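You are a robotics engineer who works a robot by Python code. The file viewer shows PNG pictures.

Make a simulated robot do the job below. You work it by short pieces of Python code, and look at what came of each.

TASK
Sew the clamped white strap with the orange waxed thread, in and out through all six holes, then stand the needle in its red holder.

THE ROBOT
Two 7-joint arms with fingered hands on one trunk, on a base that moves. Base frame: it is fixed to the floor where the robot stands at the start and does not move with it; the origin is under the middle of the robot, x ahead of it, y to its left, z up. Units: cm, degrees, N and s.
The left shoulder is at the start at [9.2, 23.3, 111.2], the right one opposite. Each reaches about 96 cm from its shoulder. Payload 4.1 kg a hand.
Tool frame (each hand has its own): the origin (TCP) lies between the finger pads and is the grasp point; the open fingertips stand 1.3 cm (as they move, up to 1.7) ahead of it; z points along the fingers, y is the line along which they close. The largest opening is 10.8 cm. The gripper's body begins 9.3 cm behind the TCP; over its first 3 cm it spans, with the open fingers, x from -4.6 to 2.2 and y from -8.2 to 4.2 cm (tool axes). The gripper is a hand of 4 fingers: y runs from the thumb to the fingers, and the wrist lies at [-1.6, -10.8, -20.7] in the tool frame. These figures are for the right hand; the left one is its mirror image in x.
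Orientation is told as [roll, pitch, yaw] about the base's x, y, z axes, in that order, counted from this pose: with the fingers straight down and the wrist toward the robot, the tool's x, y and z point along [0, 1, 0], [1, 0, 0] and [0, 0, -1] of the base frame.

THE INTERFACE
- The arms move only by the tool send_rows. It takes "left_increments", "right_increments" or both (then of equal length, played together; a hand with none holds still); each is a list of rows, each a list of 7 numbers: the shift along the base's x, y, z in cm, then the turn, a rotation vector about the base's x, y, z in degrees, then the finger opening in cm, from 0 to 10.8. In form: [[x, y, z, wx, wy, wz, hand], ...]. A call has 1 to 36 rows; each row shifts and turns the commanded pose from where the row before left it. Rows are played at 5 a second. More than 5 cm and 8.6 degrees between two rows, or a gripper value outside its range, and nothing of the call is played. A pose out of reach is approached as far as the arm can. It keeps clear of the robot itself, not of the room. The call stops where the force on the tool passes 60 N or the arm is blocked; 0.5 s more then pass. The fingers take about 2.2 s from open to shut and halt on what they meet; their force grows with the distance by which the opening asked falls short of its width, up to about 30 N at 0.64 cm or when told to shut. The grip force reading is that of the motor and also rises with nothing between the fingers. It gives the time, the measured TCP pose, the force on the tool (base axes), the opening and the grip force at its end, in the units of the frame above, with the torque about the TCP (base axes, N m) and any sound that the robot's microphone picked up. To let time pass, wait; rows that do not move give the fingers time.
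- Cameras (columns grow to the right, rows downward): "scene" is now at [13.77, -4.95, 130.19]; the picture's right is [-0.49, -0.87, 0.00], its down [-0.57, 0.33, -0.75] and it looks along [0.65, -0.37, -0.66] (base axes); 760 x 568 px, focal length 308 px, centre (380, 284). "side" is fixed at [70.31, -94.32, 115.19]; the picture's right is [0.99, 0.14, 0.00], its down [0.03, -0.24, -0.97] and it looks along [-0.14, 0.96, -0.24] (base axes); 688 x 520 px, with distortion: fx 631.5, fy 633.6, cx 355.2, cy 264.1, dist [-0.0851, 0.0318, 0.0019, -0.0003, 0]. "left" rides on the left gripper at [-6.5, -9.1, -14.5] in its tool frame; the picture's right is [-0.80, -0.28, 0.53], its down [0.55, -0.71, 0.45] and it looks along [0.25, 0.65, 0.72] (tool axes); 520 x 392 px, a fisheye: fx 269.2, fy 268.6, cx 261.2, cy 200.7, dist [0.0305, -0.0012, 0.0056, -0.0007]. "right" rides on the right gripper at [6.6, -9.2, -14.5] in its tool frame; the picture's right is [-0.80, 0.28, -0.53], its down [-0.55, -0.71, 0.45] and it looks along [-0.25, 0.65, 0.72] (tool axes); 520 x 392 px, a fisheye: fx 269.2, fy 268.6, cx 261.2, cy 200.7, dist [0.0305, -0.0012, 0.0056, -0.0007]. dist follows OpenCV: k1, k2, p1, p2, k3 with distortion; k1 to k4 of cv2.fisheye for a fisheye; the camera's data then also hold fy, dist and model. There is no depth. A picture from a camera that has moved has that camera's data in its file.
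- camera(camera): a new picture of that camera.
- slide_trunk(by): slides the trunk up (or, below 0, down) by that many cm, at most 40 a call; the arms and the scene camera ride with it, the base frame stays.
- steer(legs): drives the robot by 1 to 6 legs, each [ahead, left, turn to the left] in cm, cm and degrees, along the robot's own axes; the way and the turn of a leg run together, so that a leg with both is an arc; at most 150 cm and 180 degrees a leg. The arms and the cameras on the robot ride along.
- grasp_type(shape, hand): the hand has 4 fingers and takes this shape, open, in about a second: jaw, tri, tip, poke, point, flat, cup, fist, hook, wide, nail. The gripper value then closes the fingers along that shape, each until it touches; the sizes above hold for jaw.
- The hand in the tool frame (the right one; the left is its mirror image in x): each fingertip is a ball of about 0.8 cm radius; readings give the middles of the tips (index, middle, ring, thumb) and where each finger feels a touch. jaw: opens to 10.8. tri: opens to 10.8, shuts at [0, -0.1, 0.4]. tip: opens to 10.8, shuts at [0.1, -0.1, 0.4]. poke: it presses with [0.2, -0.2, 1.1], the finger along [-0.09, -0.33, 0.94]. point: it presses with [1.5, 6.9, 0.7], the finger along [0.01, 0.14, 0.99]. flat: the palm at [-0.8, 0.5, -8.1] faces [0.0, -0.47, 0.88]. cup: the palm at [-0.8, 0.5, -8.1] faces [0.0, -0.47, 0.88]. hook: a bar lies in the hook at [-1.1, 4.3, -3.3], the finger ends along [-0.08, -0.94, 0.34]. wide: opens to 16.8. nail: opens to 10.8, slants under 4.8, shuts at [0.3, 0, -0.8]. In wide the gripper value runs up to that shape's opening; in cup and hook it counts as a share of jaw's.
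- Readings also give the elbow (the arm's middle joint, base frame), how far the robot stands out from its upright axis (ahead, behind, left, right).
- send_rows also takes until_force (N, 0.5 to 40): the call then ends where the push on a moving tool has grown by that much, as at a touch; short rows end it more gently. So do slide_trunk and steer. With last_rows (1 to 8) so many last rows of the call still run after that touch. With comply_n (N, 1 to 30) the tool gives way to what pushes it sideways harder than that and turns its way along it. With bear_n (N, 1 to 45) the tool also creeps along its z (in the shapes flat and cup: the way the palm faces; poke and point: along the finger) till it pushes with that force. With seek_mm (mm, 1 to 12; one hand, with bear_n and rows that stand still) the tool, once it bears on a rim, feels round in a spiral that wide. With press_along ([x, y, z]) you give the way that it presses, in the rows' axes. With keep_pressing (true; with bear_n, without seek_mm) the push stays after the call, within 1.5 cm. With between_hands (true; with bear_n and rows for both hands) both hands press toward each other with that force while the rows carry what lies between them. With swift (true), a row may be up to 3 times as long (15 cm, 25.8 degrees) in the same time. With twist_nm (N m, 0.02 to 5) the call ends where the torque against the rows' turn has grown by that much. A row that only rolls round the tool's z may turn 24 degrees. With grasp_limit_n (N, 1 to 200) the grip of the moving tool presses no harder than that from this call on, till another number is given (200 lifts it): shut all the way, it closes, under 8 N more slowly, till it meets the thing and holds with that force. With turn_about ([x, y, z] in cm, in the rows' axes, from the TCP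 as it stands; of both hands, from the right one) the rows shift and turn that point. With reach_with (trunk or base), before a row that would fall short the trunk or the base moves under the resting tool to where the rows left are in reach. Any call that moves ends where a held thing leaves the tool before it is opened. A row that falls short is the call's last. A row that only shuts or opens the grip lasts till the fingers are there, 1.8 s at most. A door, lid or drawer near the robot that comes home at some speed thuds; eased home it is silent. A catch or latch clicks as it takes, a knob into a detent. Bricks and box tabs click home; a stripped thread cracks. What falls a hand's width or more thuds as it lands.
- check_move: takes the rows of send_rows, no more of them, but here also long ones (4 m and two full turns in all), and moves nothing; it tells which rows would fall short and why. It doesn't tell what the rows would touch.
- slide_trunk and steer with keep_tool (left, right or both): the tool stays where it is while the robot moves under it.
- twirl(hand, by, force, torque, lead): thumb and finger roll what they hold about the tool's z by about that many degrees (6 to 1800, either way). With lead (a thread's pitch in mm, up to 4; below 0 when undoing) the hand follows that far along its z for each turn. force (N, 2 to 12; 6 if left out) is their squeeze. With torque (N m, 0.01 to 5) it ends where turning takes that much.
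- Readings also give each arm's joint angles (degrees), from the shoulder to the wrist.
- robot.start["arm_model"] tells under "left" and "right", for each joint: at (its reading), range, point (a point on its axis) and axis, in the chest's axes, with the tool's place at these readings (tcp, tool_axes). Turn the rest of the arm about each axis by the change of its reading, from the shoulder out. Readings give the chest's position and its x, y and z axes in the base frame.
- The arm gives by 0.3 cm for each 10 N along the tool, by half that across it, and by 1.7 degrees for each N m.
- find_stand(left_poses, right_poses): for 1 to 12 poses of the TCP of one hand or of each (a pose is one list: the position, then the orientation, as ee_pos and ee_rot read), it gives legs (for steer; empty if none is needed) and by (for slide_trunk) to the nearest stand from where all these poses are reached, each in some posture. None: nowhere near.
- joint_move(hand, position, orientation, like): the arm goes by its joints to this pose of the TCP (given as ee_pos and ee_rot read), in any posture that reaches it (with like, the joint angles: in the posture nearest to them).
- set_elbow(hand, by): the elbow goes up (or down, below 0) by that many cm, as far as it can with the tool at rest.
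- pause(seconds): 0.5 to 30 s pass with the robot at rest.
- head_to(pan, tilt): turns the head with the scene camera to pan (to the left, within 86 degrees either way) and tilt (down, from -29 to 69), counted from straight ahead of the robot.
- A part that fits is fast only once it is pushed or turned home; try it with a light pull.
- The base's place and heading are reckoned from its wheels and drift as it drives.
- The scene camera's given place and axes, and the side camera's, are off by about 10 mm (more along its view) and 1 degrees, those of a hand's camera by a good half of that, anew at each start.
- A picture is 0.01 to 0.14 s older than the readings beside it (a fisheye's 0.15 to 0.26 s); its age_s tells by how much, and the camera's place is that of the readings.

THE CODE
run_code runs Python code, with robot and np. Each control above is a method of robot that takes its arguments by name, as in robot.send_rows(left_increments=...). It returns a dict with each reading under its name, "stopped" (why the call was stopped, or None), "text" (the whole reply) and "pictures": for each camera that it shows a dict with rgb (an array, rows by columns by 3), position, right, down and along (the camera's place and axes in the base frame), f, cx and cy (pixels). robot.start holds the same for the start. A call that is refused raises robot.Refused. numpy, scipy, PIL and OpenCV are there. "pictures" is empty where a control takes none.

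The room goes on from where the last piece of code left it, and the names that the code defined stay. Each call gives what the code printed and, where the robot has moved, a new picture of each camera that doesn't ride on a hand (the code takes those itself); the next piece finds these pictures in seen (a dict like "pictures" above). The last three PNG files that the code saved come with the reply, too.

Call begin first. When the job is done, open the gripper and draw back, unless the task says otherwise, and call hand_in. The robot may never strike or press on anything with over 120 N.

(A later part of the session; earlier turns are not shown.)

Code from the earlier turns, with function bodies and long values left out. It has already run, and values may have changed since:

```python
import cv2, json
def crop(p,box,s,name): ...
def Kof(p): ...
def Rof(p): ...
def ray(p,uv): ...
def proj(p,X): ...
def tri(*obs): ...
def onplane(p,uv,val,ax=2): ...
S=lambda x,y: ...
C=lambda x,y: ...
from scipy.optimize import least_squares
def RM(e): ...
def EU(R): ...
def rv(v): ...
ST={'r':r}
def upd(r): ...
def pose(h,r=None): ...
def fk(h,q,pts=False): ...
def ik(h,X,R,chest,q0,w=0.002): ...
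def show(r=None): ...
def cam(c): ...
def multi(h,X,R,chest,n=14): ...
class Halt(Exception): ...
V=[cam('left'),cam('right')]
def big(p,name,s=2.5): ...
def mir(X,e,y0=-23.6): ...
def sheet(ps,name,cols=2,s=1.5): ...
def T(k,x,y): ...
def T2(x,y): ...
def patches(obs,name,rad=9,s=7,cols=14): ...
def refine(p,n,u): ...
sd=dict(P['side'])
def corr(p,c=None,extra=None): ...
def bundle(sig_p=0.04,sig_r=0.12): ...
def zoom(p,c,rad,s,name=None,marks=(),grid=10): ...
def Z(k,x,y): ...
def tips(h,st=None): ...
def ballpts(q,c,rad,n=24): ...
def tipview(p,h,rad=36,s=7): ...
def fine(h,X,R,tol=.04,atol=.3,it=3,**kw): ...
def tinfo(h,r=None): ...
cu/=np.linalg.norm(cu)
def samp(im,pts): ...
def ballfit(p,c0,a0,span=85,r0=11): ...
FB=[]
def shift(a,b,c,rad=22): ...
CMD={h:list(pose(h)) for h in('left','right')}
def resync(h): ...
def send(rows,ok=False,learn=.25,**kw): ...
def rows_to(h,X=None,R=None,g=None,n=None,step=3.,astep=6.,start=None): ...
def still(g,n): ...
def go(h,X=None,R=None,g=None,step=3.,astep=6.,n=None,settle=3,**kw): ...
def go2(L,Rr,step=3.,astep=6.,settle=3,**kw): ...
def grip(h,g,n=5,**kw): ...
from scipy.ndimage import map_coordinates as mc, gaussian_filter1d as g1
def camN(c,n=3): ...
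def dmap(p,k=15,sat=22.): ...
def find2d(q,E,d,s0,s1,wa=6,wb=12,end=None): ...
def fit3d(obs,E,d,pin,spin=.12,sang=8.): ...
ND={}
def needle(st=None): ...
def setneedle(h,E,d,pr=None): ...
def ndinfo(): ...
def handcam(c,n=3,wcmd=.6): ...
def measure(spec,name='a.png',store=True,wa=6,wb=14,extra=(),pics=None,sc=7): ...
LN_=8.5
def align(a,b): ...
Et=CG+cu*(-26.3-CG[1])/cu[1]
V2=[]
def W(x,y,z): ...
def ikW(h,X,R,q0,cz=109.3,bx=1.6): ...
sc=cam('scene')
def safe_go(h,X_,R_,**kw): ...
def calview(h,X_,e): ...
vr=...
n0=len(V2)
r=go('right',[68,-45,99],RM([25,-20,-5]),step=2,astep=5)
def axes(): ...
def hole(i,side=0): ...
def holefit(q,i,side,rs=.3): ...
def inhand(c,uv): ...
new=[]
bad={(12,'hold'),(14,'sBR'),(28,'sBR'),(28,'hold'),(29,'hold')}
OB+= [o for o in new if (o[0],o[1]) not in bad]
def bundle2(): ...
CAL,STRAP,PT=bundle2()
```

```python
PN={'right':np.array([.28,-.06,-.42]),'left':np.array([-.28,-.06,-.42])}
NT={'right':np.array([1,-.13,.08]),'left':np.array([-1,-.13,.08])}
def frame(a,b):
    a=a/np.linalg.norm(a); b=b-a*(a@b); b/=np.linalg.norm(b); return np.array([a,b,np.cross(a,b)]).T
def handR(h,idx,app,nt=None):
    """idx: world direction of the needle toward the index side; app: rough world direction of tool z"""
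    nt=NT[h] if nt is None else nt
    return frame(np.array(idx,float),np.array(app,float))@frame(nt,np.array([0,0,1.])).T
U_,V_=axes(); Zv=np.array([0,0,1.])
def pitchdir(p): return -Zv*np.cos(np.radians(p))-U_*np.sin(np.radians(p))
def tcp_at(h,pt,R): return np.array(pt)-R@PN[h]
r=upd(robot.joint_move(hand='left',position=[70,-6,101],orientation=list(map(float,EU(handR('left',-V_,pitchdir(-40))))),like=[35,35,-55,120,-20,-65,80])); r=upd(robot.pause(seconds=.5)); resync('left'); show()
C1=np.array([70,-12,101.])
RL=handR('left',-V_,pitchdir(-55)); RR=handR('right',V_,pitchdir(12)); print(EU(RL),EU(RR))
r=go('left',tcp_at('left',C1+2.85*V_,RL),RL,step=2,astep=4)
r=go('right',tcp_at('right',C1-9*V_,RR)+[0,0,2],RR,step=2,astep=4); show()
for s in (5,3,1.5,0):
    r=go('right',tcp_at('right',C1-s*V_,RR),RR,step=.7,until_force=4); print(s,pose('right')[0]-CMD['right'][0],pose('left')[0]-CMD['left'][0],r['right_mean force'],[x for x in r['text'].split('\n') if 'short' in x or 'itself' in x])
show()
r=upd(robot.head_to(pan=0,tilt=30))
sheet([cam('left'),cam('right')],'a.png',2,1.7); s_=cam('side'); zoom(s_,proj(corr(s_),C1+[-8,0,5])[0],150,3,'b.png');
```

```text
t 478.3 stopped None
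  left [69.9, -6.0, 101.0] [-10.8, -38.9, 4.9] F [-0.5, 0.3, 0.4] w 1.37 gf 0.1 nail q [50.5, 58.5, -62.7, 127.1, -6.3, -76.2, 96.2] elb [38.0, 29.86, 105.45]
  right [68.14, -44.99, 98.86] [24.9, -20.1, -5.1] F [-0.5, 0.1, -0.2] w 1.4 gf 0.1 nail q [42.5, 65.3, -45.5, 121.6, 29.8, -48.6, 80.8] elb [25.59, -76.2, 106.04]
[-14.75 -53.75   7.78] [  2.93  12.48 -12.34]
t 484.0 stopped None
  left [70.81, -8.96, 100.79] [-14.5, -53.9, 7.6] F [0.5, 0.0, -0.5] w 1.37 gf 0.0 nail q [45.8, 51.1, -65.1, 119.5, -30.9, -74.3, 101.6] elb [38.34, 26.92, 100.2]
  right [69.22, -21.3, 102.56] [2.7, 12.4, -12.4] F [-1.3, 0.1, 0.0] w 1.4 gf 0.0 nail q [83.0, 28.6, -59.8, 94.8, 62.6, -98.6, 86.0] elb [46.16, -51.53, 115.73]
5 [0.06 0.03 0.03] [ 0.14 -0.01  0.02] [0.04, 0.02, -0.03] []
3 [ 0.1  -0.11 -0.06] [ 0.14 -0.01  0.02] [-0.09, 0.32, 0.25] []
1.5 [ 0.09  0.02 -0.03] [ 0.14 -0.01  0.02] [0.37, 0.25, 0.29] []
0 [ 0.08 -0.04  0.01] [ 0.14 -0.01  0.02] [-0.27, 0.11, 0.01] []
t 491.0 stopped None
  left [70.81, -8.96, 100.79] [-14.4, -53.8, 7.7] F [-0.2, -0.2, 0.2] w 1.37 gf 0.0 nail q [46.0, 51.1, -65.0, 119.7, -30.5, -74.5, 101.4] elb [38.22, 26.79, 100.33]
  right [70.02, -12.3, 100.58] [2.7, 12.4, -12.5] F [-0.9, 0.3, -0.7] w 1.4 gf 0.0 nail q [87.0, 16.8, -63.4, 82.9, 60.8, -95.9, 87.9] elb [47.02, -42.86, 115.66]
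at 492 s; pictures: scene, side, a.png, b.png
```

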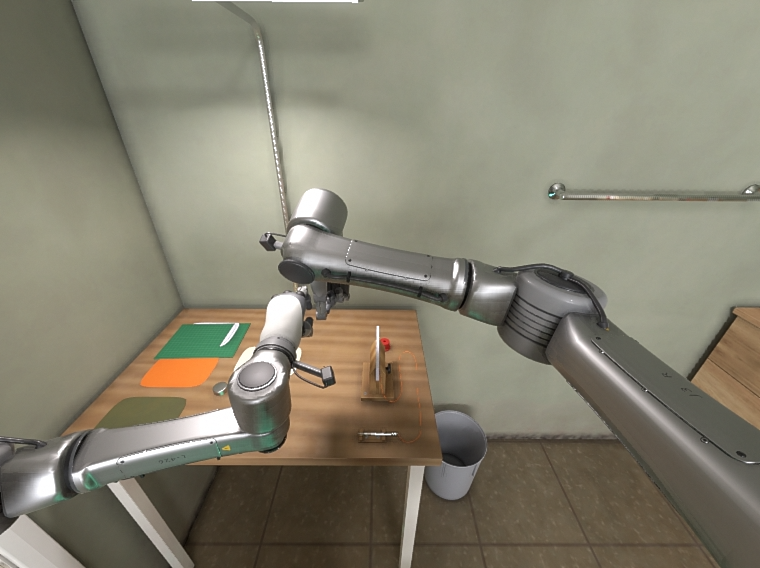

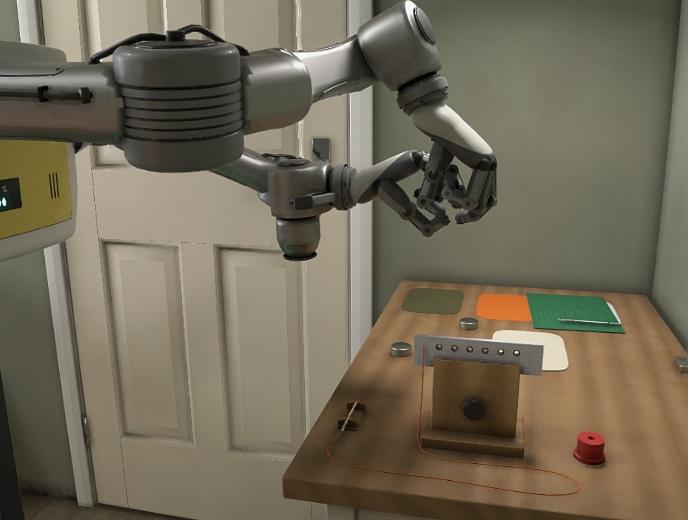

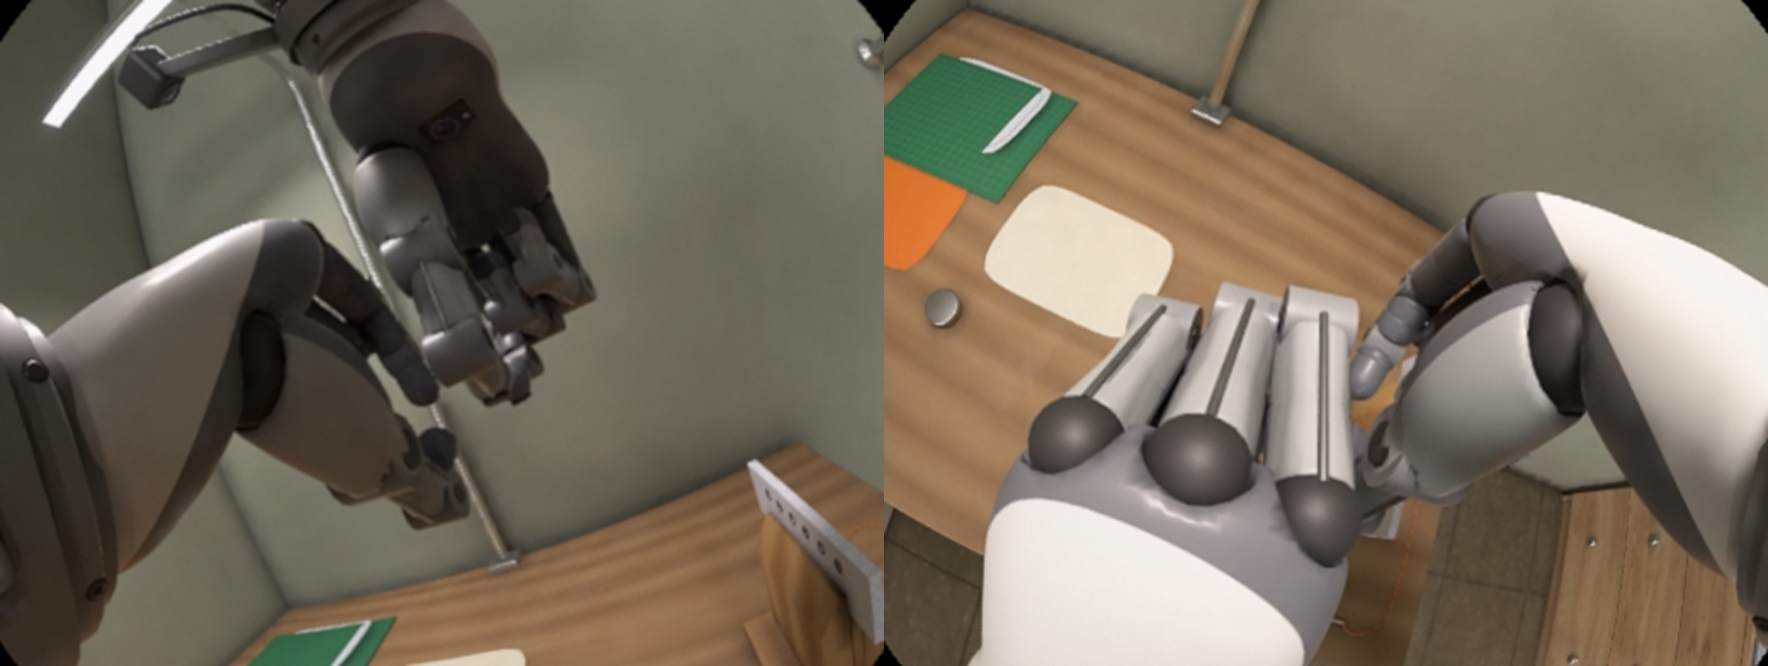

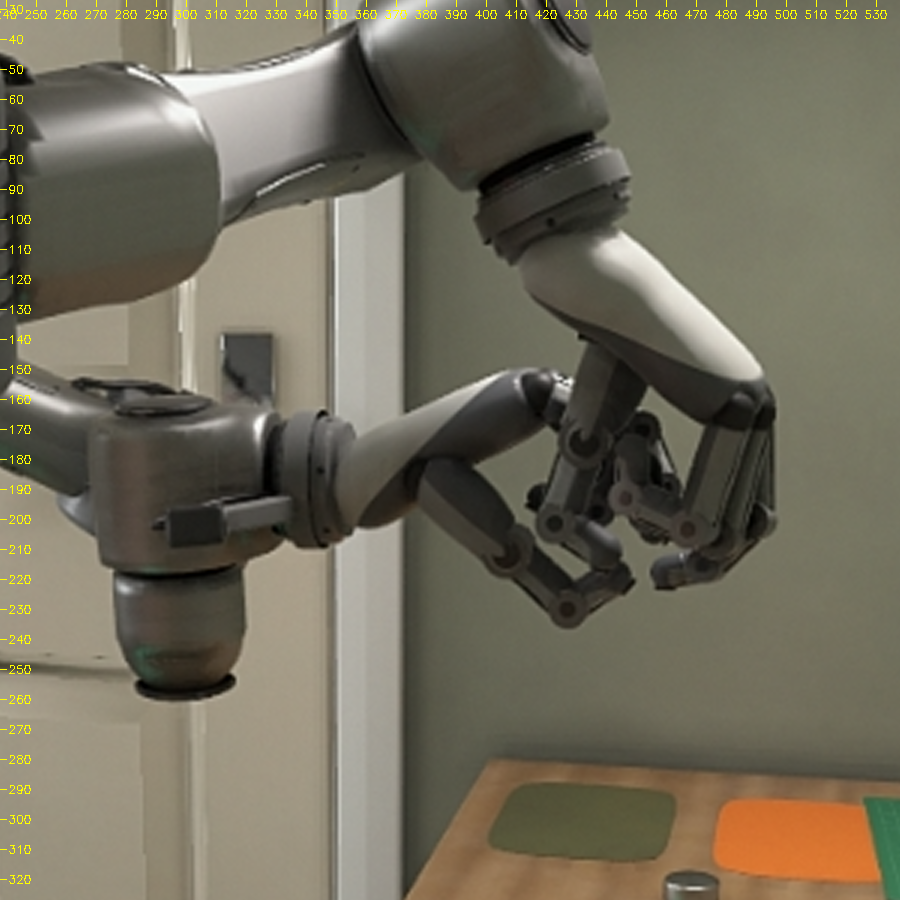

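```python
r=go('right',tcp_at('right',C1-9*V_,RR),RR,step=1.5)
def facing(h,yaw=12):
    sg=1 if h=='right' else -1
    return handR(h,Zv,sg*V_*np.cos(np.radians(yaw))-U_*np.sin(np.radians(yaw)))
RL2,RR2=facing('left'),facing('right'); print(EU(RL2),EU(RR2))
C2=np.array([70,-18,100.])
def path_check(h,X_,R_):
    c=robot.check_move(**{h+'_increments':rows_to(h,X_,R_,step=2.5,astep=6)[:36]}); print(h,c['text'].split('\n')[0][:200])
XR=tcp_at('right',C2,RR2); XL=tcp_at('left',C2-2.85*Zv,RL2)
path_check('right',XR,RR2); path_check('left',XL-6*RL2[:,2],RL2)
r=go('right',XR-3*RR2[:,2],RR2,step=2,astep=4); show()
r=go('left',XL-6*RL2[:,2],RL2,step=2,astep=4); r=go('right',XR,RR2,step=1); show()
for s in (3,1.5,0):
    r=go('left',XL-s*RL2[:,2],RL2,step=.7,until_force=4); print(s,pose('right')[0]-CMD['right'][0],pose('left')[0]-CMD['left'][0],r['left_mean force'],r.get('left_touch'))
show()
sheet([cam('left'),cam('right')],'a.png',2,1.7); sc=cam('scene'); zoom(sc,proj(sc,C2)[0],80,5,'b.png');
```

```text
[-94.57   7.38 -17.36] [94.57  7.38  7.81]
right every row is in reach
left every row is in reach
t 499.9 stopped None
  left [70.8, -9.01, 100.79] [-14.4, -53.8, 7.6] F [-0.5, -0.1, 0.0] w 1.37 gf 0.0 nail q [45.9, 51.1, -65.1, 119.5, -30.7, -74.3, 101.6] elb [38.07, 26.89, 100.38]
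  right [70.17, -20.59, 99.29] [94.7, 7.6, 8.0] F [-0.4, -0.4, 0.3] w 1.4 gf 0.0 nail q [37.7, 27.0, -28.9, 98.6, 86.1, -31.4, 62.1] elb [31.97, -58.25, 90.11]
t 507.9 stopped None
  left [71.85, -12.61, 96.33] [-94.5, 7.1, -17.4] F [0.1, 0.4, -0.4] w 1.37 gf 0.0 nail q [53.9, 55.8, -77.7, 85.0, 29.1, 33.6, 139.5] elb [39.66, 27.62, 105.33]
  right [69.91, -17.4, 99.7] [94.7, 7.6, 8.0] F [-0.3, -0.2, 0.9] w 1.4 gf 0.1 nail q [38.4, 24.4, -31.2, 99.2, 79.3, -29.9, 67.4] elb [32.89, -56.49, 89.56]
3 [-0.    0.17 -0.06] [ 0.09 -0.12  0.08] [0.04, -0.21, 0.05] None
1.5 [-0.    0.16 -0.06] [-0.01 -0.11  0.04] [-0.31, -0.09, -0.24] None
0 [-0.    0.16 -0.06] [ 0.09 -0.   -0.04] [-0.17, 0.22, -0.06] None
t 512.7 stopped None
  left [70.01, -18.43, 96.85] [-94.7, 7.7, -17.4] F [-0.6, 0.2, -0.1] w 1.37 gf 0.0 nail q [52.4, 52.2, -73.5, 91.0, 30.0, 23.8, 136.5] elb [39.71, 26.18, 103.49]
  right [69.95, -17.36, 99.68] [94.7, 7.6, 8.0] F [0.2, -0.6, 0.0] w 1.4 gf 0.1 nail q [38.5, 24.3, -31.2, 99.1, 79.3, -29.9, 67.4] elb [32.89, -56.49, 89.56]
at 513 s; pictures: scene, side, a.png, b.png
```

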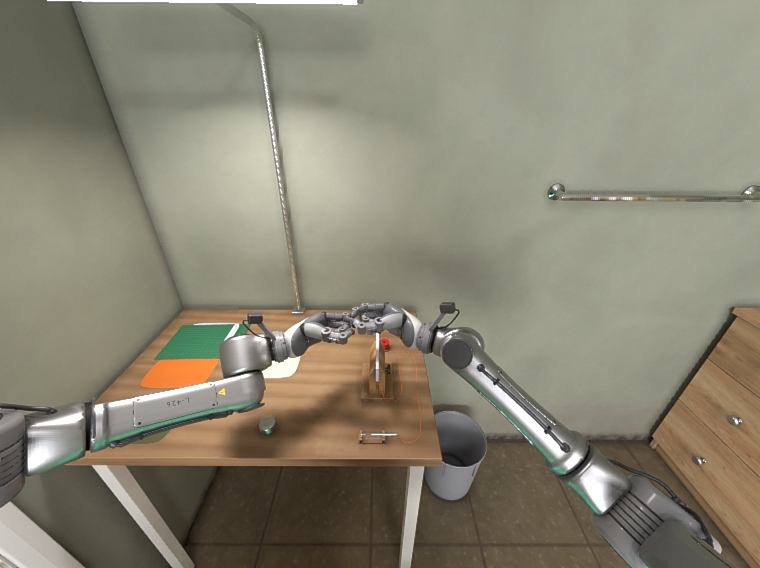

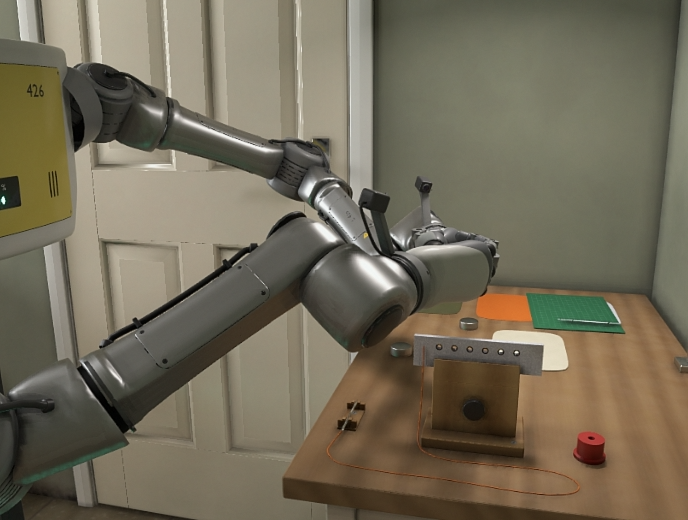

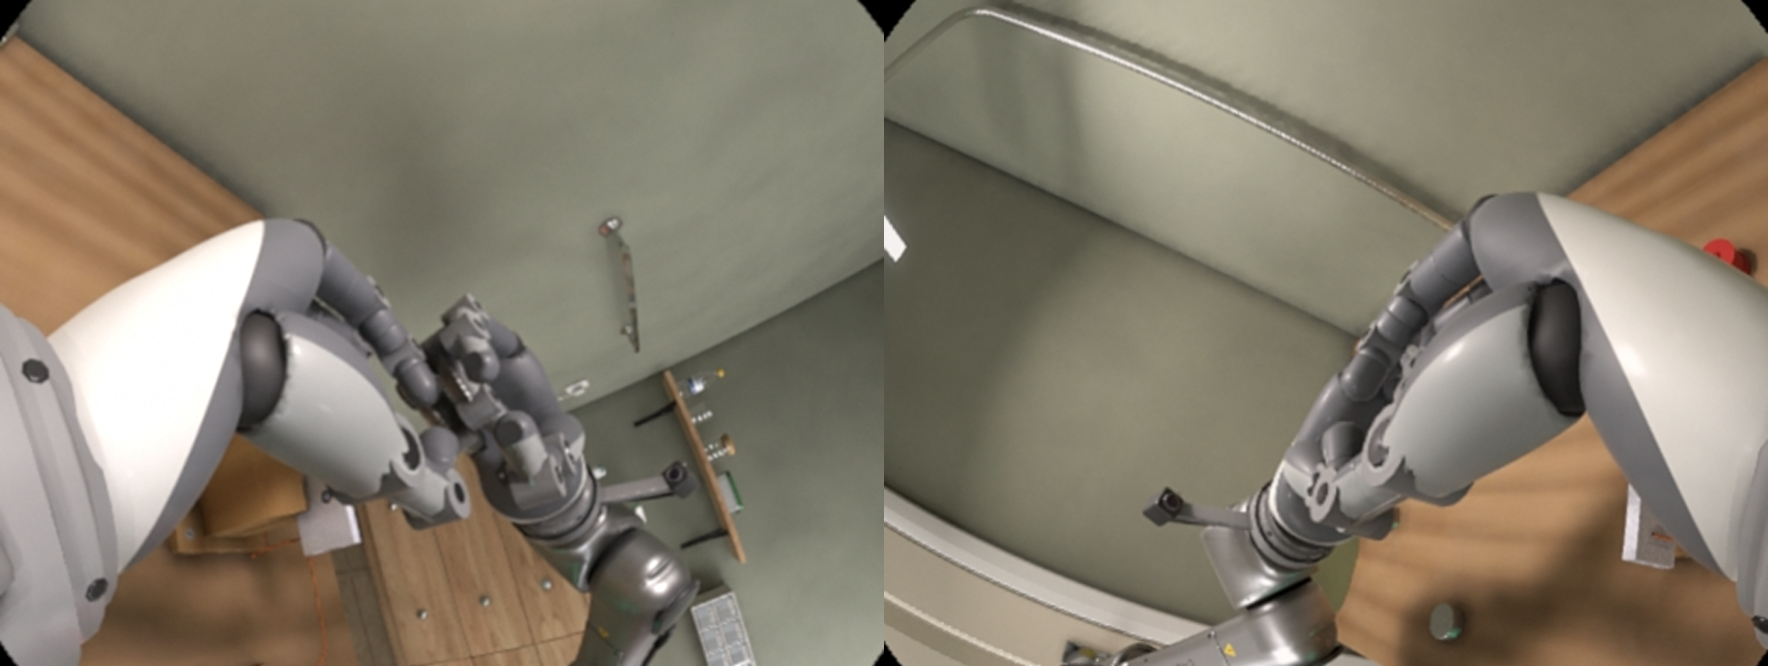

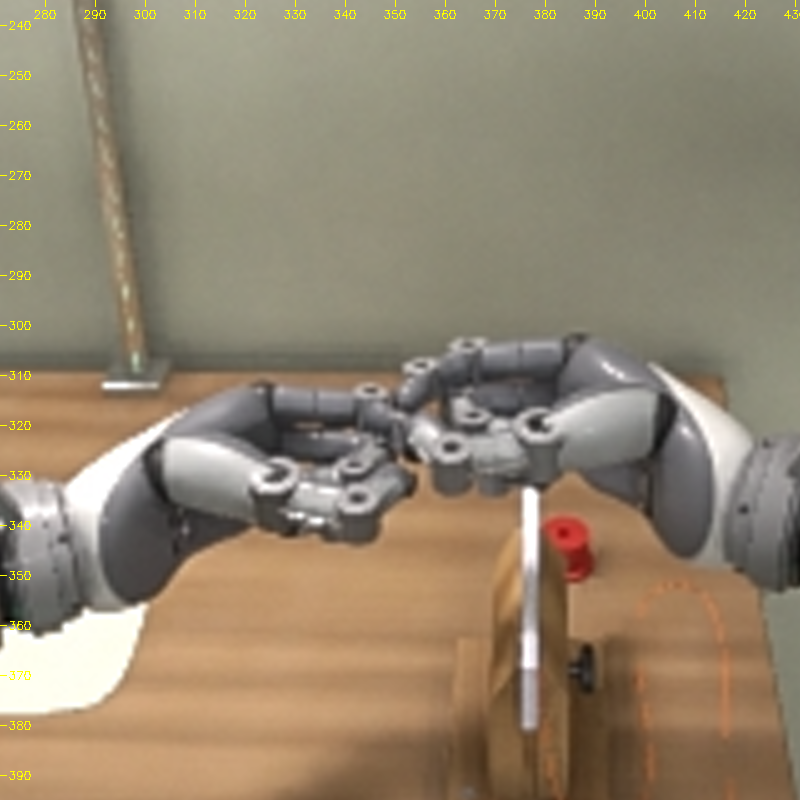

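```python
def Rstd(h,p): return handR(h,V_ if h=='right' else -V_,pitchdir(p))
r=go('left',XL-8*RL2[:,2],RL2,step=1.5); r=go('right',XR-6*RR2[:,2],RR2,step=1.5)
path_check('left',[66,-6,97],Rstd('left',-28)); path_check('right',[62,-30,96],Rstd('right',5))
r=go('left',[66,-6,97],Rstd('left',-28),step=2,astep=4); r=go('right',[60,-31,96],Rstd('right',5),step=2,astep=4); show()
r=upd(robot.head_to(pan=0,tilt=38))
Rg=handR('right',cu,pitchdir(2))
r=go('right',[57.5,-28.5,81.5],Rg,step=1.5); r=go('left',[61,-9,84],Rstd('left',-35),step=1.5); show()
E=Et.copy(); d=cu.copy(); Q={c:handcam(c) for c in('right','left','side')}; obs=[]
for c,s0,s1,end in (('right',.5,LN_,True),('left',.5,LN_,True),('side',.5,LN_,False)):
    A,B,e,scr=find2d(Q[c],E,d,s0,s1,5,5,end); print(c,A,B,e,scr); obs.append((Q[c],A,B,e,s1))
E,d,res,cov=fit3d(obs,E,d,E+4*d,spin=.3); print(E,d,res)
sheet([zoom(q,proj(q,E+4*d)[0],60,5.5,marks=proj(q,[E+d*s for s in np.r_[0:8.1:1,LN_]])) for q in Q.values()],'a.png',3,1)
```

```text
left every row is in reach
right every row is in reach
t 527.3 stopped None
  left [66.03, -6.1, 97.04] [-8.7, -27.2, 3.6] F [-0.2, -0.3, 0.5] w 1.37 gf 0.1 nail q [75.1, 67.2, -94.3, 133.5, 5.7, -76.1, 116.3] elb [40.26, 29.98, 117.6]
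  right [59.87, -30.96, 95.95] [4.1, 5.3, -12.3] F [-1.1, 0.5, 0.7] w 1.4 gf 0.0 nail q [67.0, 44.5, -59.7, 126.2, 50.5, -100.2, 95.3] elb [39.97, -63.63, 108.94]
t 533.8 stopped None
  left [60.92, -9.0, 83.94] [-9.5, -33.9, 4.0] F [-0.1, 0.6, -0.2] w 1.37 gf 0.1 nail q [59.4, 53.9, -102.6, 126.2, -21.2, -87.4, 124.6] elb [41.03, 26.4, 105.43]
  right [57.32, -28.64, 81.45] [4.1, 2.8, -12.1] F [0.0, -0.5, -1.0] w 1.4 gf 0.1 nail q [55.3, 38.9, -73.8, 123.5, 27.9, -93.6, 100.5] elb [37.72, -62.47, 99.78]
right [216.8  244.95] [119.11 202.88] [139.53 211.67] 0.3878979469026415
left [500.94 236.41] [408.82 284.85] [416.05 281.05] 0.5127520817794251
side [342.43 426.87] [361.53 400.26] None 0.09275541714709508
[ 57.88 -27.22  77.58] [ 0.12  0.99 -0.07] [-0.79  0.05 -0.64  0.43  0.42  1.57 -0.38  2.59  5.65  0.37 -2.29 -2.41  0.09 -0.67]
at 534 s; pictures: scene, side, a.png
```

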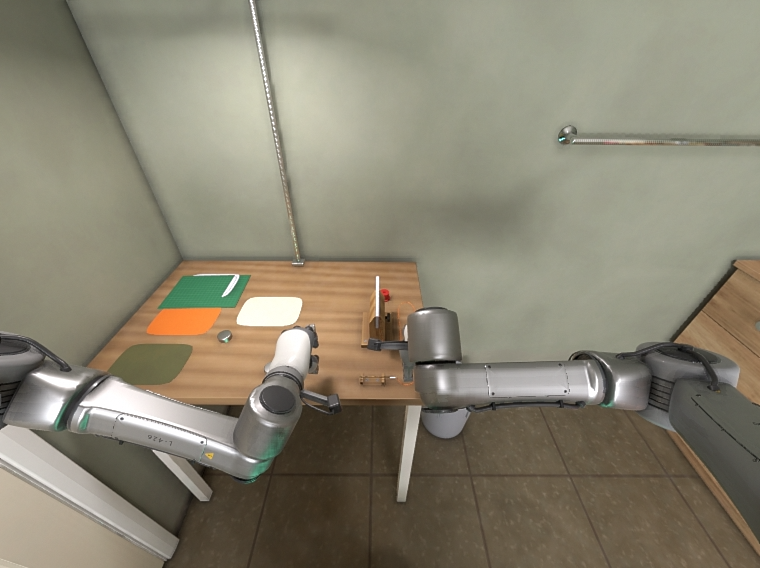

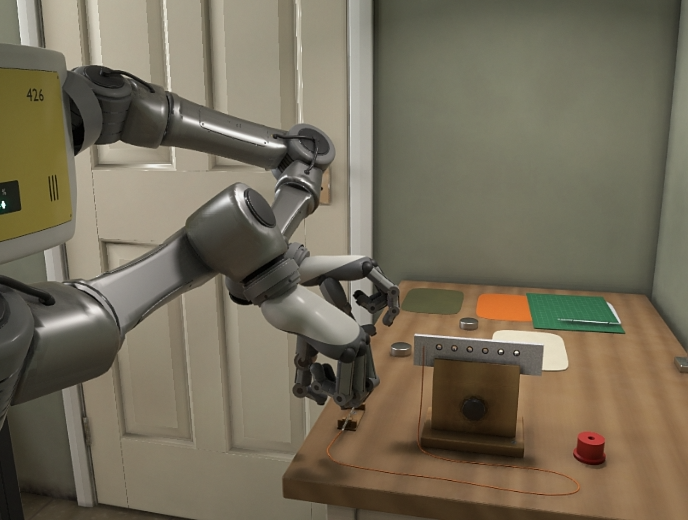

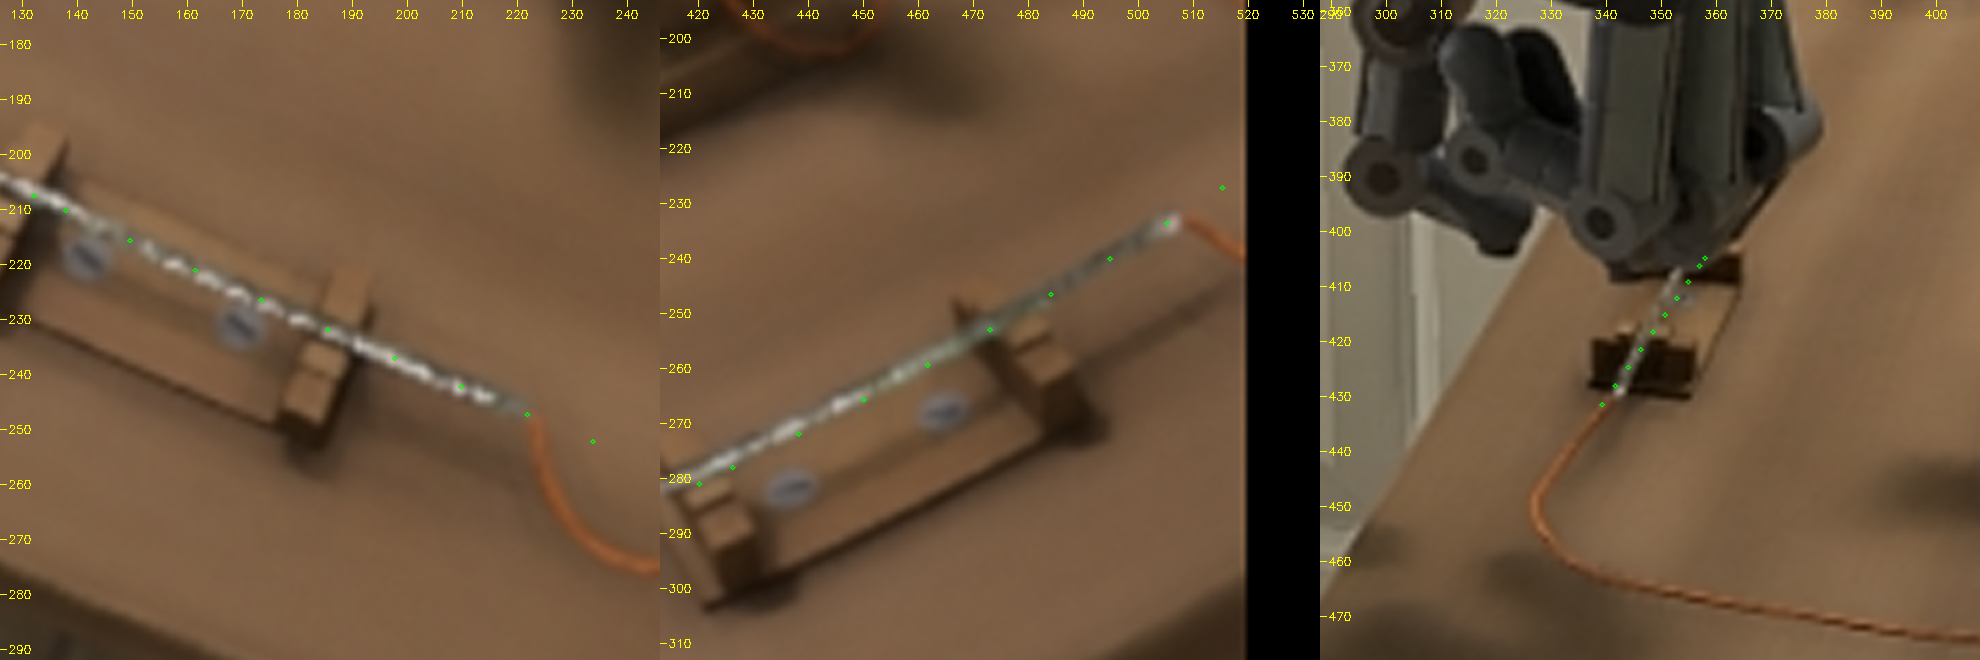

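```python
E=np.array([57.98,-26.27,77.45]); d=cu.copy()
X=tcp_at('right',E+1.3*d,Rg)
r=go('right',X+[0,0,2],Rg,step=1); r=go('right',X+[0,0,.8],Rg,step=.6); r=go('right',X,Rg,step=.3,until_force=2.5); tinfo('right'); print(X)
t0=zoom(cam('right'),(255,240),41,8)
r=grip('right',0,8,grasp_limit_n=8); tinfo('right'); t1=zoom(cam('right'),(220,225),66,5)
setneedle('right',E,d)
r=go('right',X+[0,0,1.2],Rg,n=3); tinfo('right'); t2=zoom(cam('right'),(220,225),66,5)
r=upd(robot.pause(seconds=5)); tinfo('right'); t3=zoom(cam('right'),(220,225),66,5)
sheet([t0,t1,t2,t3],'a.png',2,1)
```

```text
right [57.95, -25.11, 77.0] gf 0.1 w 1.4 tips [ 0.22  1.39 -0.7 ] [ 0.13 -1.51 -0.98] touch None F [-0.2, -0.11, 0.12]
[ 58.08 -25.23  77.01]
right [57.97, -25.13, 77.02] gf 8.1 w 0.0 tips [ 0.39  0.53 -0.84] [ 0.15 -0.71 -1.  ] touch [[0.09, -0.01, -0.22], None, None, [0.09, -0.07, -0.22]] F [0.34, 0.19, 0.77]
right [58.01, -25.24, 78.25] gf 5.1 w 0.0 tips [ 0.44  0.36 -0.7 ] [ 0.3  -0.66 -0.89] touch [[0.19, -0.03, -0.38], None, None, None] F [0.26, -0.01, -0.1]
right [58.01, -25.24, 78.25] gf 5.0 w 0.0 tips [ 0.44  0.36 -0.7 ] [ 0.3  -0.66 -0.89] touch [[0.18, -0.06, -0.4], None, None, None] F [0.06, -0.03, 0.0]
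at 547 s; pictures: scene, side, a.png
```

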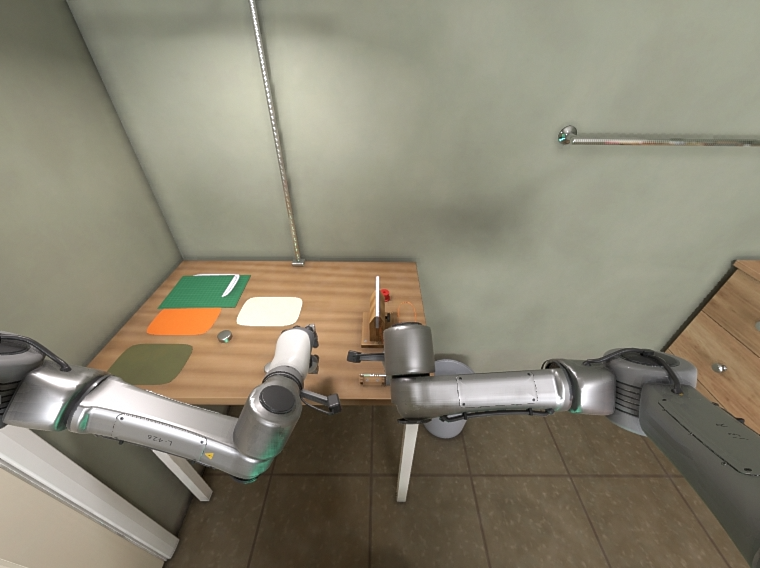

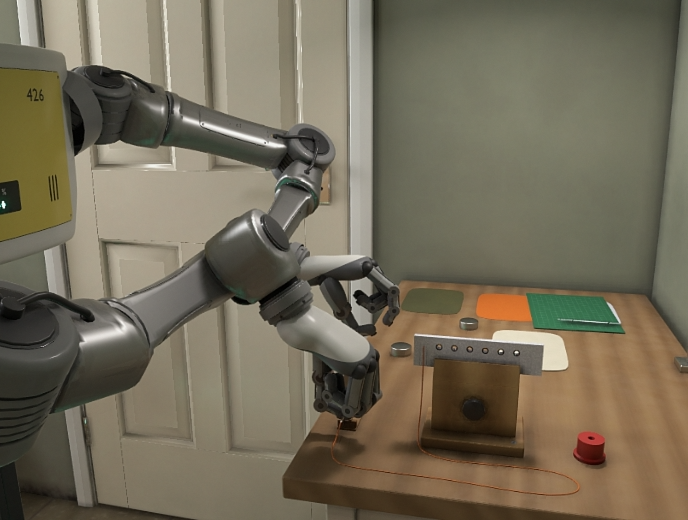

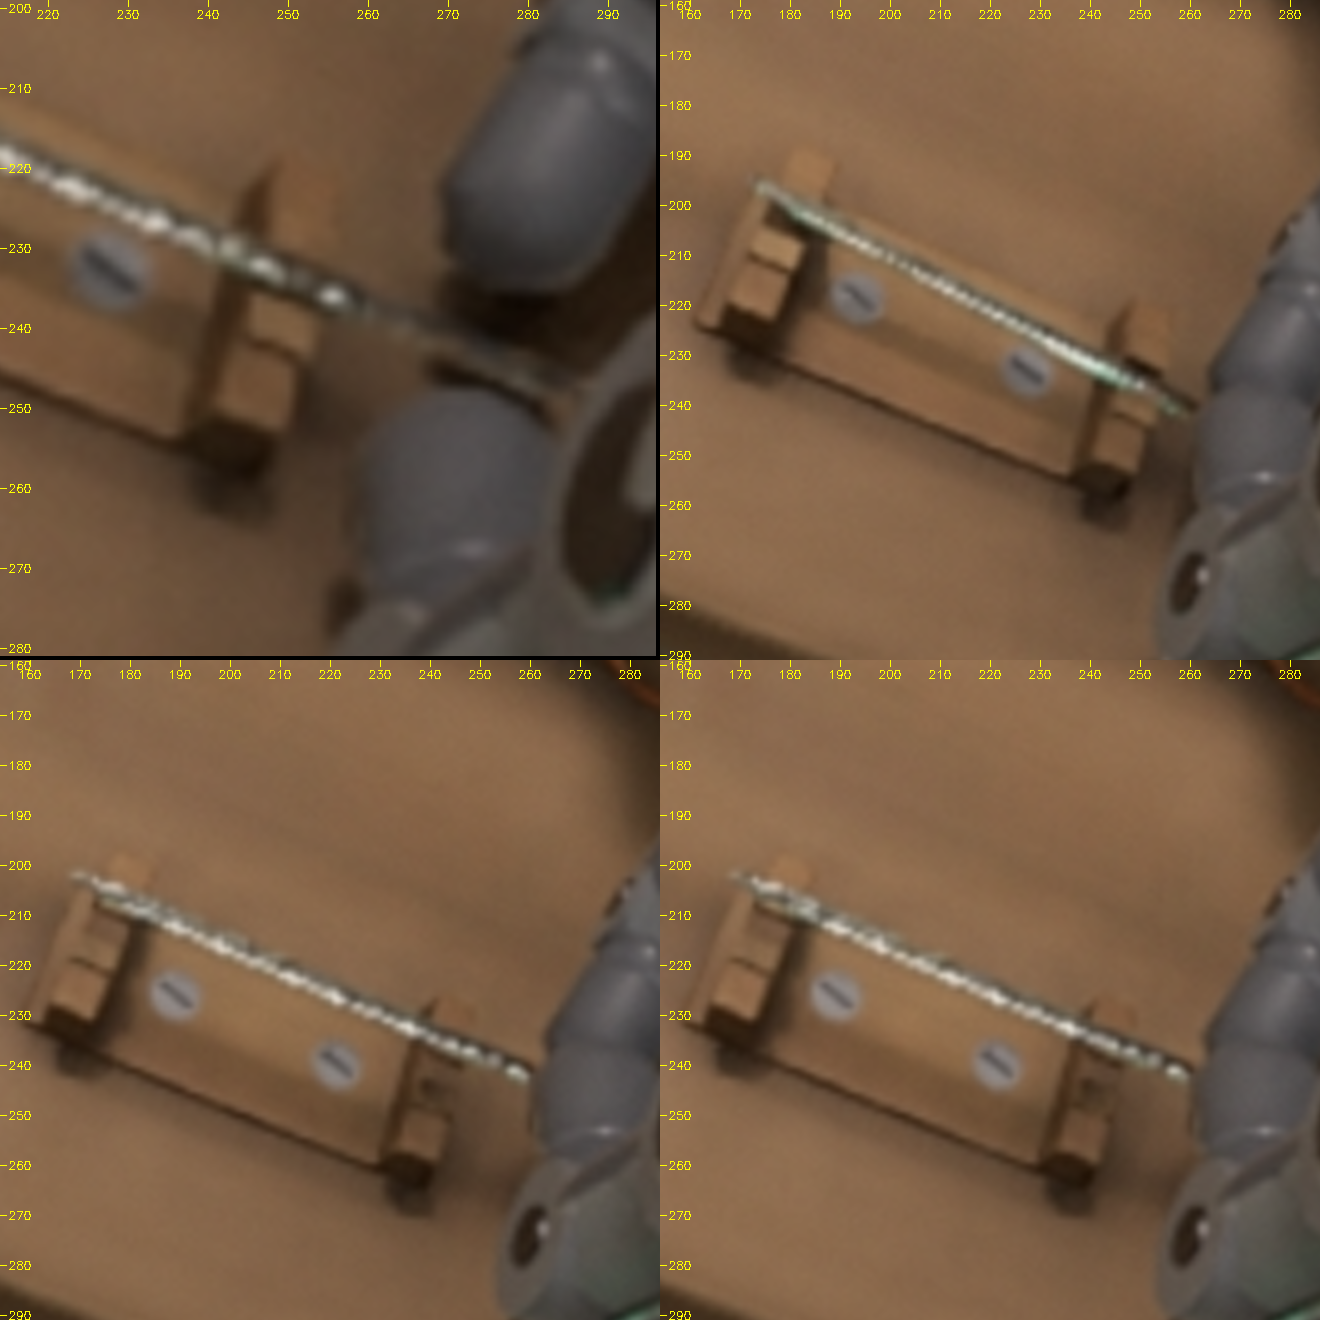

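```python
Pm=np.array([60,-27,87.])
Rm=Rstd('right',22); r=go('right',tcp_at('right',[59,-26,83],Rg),Rg,step=1.2,settle=0); r=go('right',tcp_at('right',Pm,Rm),Rm,step=1.2,astep=3); tinfo('right')
RL=Rstd('left',-30); r=go('left',tcp_at('left',Pm+13*V_,RL),RL,step=1.2,settle=5); show()
E,d=measure([('right',2.6,LN_,True),('left',2.6,LN_,True)],wb=20); print(E,d)
```

```text
right [59.94, -27.23, 86.52] gf 5.0 w 0.0 tips [ 0.44  0.36 -0.7 ] [ 0.3  -0.66 -0.89] touch [[0.19, 0.03, -0.33], None, None, None] F [-0.29, -0.2, 0.02]
t 552.5 stopped None
  left [61.45, -13.87, 86.7] [-8.9, -29.3, 3.7] F [-1.0, -0.6, -0.3] w 1.37 gf 0.0 nail q [64.2, 48.5, -98.4, 128.1, -8.9, -91.1, 120.6] elb [43.86, 22.88, 106.9]
  right [59.76, -27.29, 86.55] [1.8, 22.3, -12.8] F [0.3, -0.7, 0.3] w 0.0 gf 4.8 nail q [64.4, 36.0, -63.1, 111.3, 59.1, -96.2, 91.0] elb [41.19, -59.15, 104.53]
right score 0.69 [253.79 239.28] [166.07 199.27] [168.57 200.41]
left score 0.32 [419.75 180.35] [340.43 222.01] [343.14 220.59]
res [-1.97  0.29  0.8   0.39  0.54  0.22 -0.04 -0.02 -0.35  0.71 -0.07  0.41]
needle in right s=1.44 pinch [ 0.24 -0.06 -0.17] dir [ 0.99 -0.07  0.15] slopes y -4.0 z 8.6
[ 59.72 -28.46  86.86] [ 0.11  0.99 -0.08]
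at 552 s; pictures: scene, side, a.png
```

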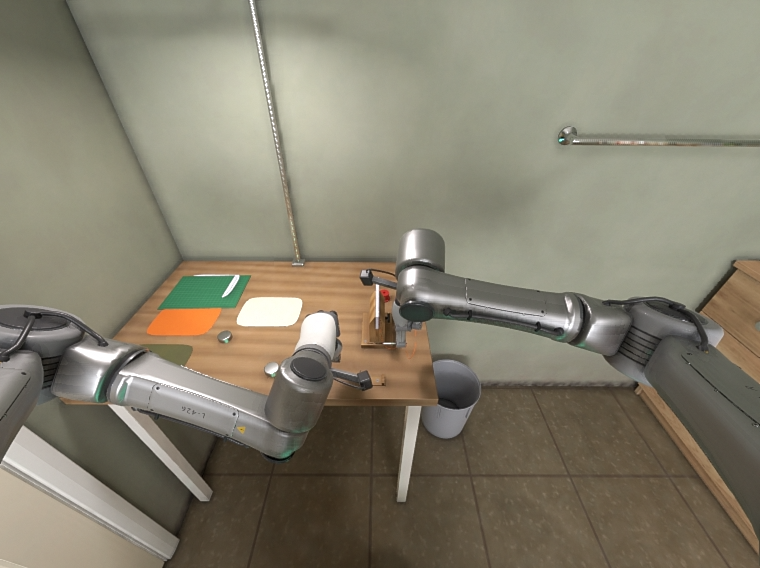

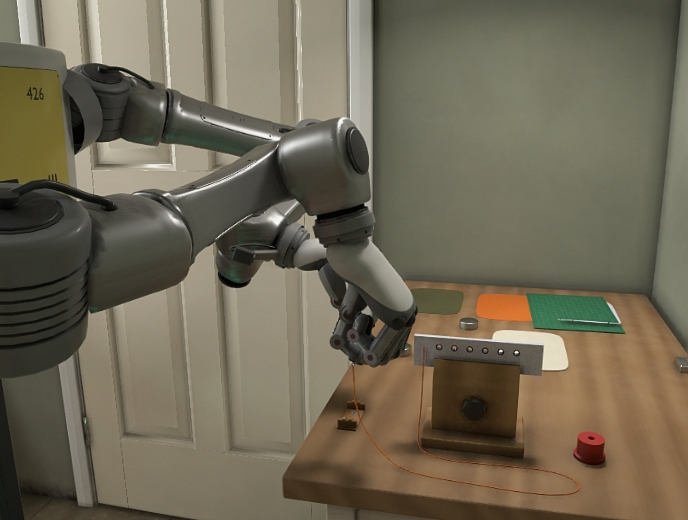

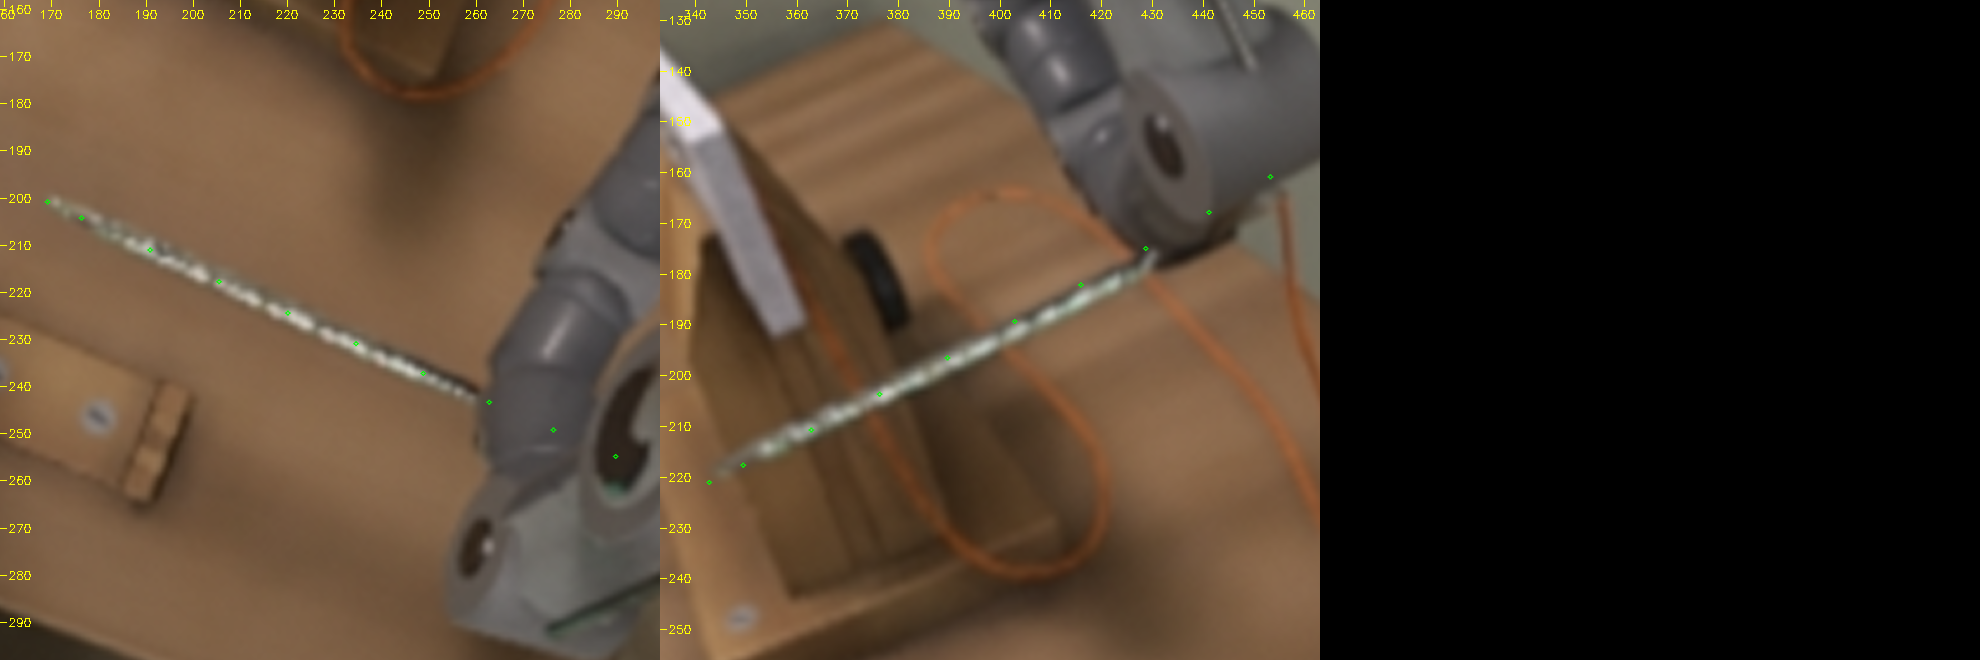

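```python
PR={'right':np.array([.28,-.06,-.12]),'left':np.array([-.28,-.06,-.12])}
PN={'right':np.array([.28,-.06,-.35]),'left':np.array([-.28,-.06,-.35])}
def measure(spec,name='a.png',store=True,wa=7,wb=18,extra=(),pics=None,quiet=False):
    h=ND['h']; p,R=CMD[h]; p=.6*p+.4*pose(h)[0]; R=pose(h)[1]; E=p+R@ND['E']; d=R@ND['d']; pin=p+R@PR[h]; Q=pics or {}
    for it in range(2):
        obs=[]
        for c,s0,s1,end in spec:
            if c not in Q: Q[c]=handcam(c)
            q=Q[c]; k=min(1,q['f']/np.linalg.norm(pin-q['position'])/15.)
            A,B,e,scr=find2d(q,E,d,s0,s1,*((max(3,wa*k),max(4,wb*k)) if it==0 else (3,3)),end); obs.append((q,A,B,e,s1))
            if it and not quiet: print(c,'score %.2f'%scr,A,B,e)
        E,d,res,cov=fit3d(obs,E,d,pin)
    print('res',res); tl=[]
    for c,q in Q.items():
        m=proj(q,[E+d*s for s in np.r_[0:8.01:1,LN_]]); ctr=(m[0]+m[-1])/2; rad=int(max(30,np.abs(m[0]-m[-1]).max()/2+10))
        tl.append(zoom(q,ctr,rad,330/rad,marks=list(m)+[x for pt in extra for x in proj(q,pt)]))
    if name: sheet(tl,name,min(3,len(tl)),1)
    if store: setneedle(h,E,d,(p,R)); ndinfo()
    ND['pics']=Q; ND['tiles']=tl
    return E,d
E,d=measure([('right',2.6,LN_,True),('left',2.6,LN_,True)],pics=ND['pics']); print(E,d,ND['E']+LN_*ND['d'])
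M1=(ND['E'].copy(),ND['d'].copy()); t_=ND['tiles']
RL=Rstd('left',-55); r=go('left',tcp_at('left',Pm+13*V_+[0,0,1],RL),RL,step=1.2,astep=4,settle=5); show()
E,d=measure([('right',2.6,LN_,True),('left',2.6,LN_,True)]); print(E,d,ND['E']+LN_*ND['d'])
sheet([t_[1]]+ND['tiles'],'a.png',3,1)
```

```text
right score 0.69 [254.03 239.3 ] [169.21 200.8 ] [168.62 200.53]
left score 0.51 [422.31 181.98] [342.46 219.89] [343.08 219.6 ]
res [-1.9   0.2  -0.33  0.    0.03 -0.   -0.55  0.08 -0.44  0.83 -0.1   0.47]
needle in right s=1.49 pinch [0.25 0.07 0.07] dir [ 0.99 -0.09  0.11] slopes y -5.3 z 6.1
[ 59.75 -28.5   86.52] [ 0.11  0.99 -0.03] [ 7.19 -0.58  0.81]
t 554.9 stopped None
  left [61.39, -13.88, 87.95] [-14.7, -53.5, 7.6] F [0.0, -0.2, -0.4] w 1.37 gf 0.1 nail q [59.9, 43.9, -105.9, 118.6, -38.1, -100.3, 126.3] elb [43.46, 20.89, 102.07]
  right [59.76, -27.29, 86.55] [1.8, 22.3, -12.8] F [-0.2, -1.1, 0.6] w 0.0 gf 5.6 nail q [64.6, 36.0, -62.9, 111.4, 59.4, -96.4, 91.1] elb [41.42, -59.17, 104.66]
right score 0.68 [247.91 236.79] [162.82 197.76] [168.52 200.37]
left score 0.26 [422.58 196.45] [344.47 243.06] [338.52 246.6 ]
res [ 0.48 -0.07 -0.09  0.07  0.15 -0.01  0.01 -0.03  4.06 -0.22 -0.1  -4.55]
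needle in right s=0.99 pinch [ 0.25 -0.07 -0.18] dir [ 0.98 -0.05  0.17] slopes y -3.1 z 10.0
[ 59.76 -28.    86.88] [ 0.12  0.99 -0.11] [ 7.63 -0.46  1.12]
at 555 s; pictures: scene, side, a.png
```

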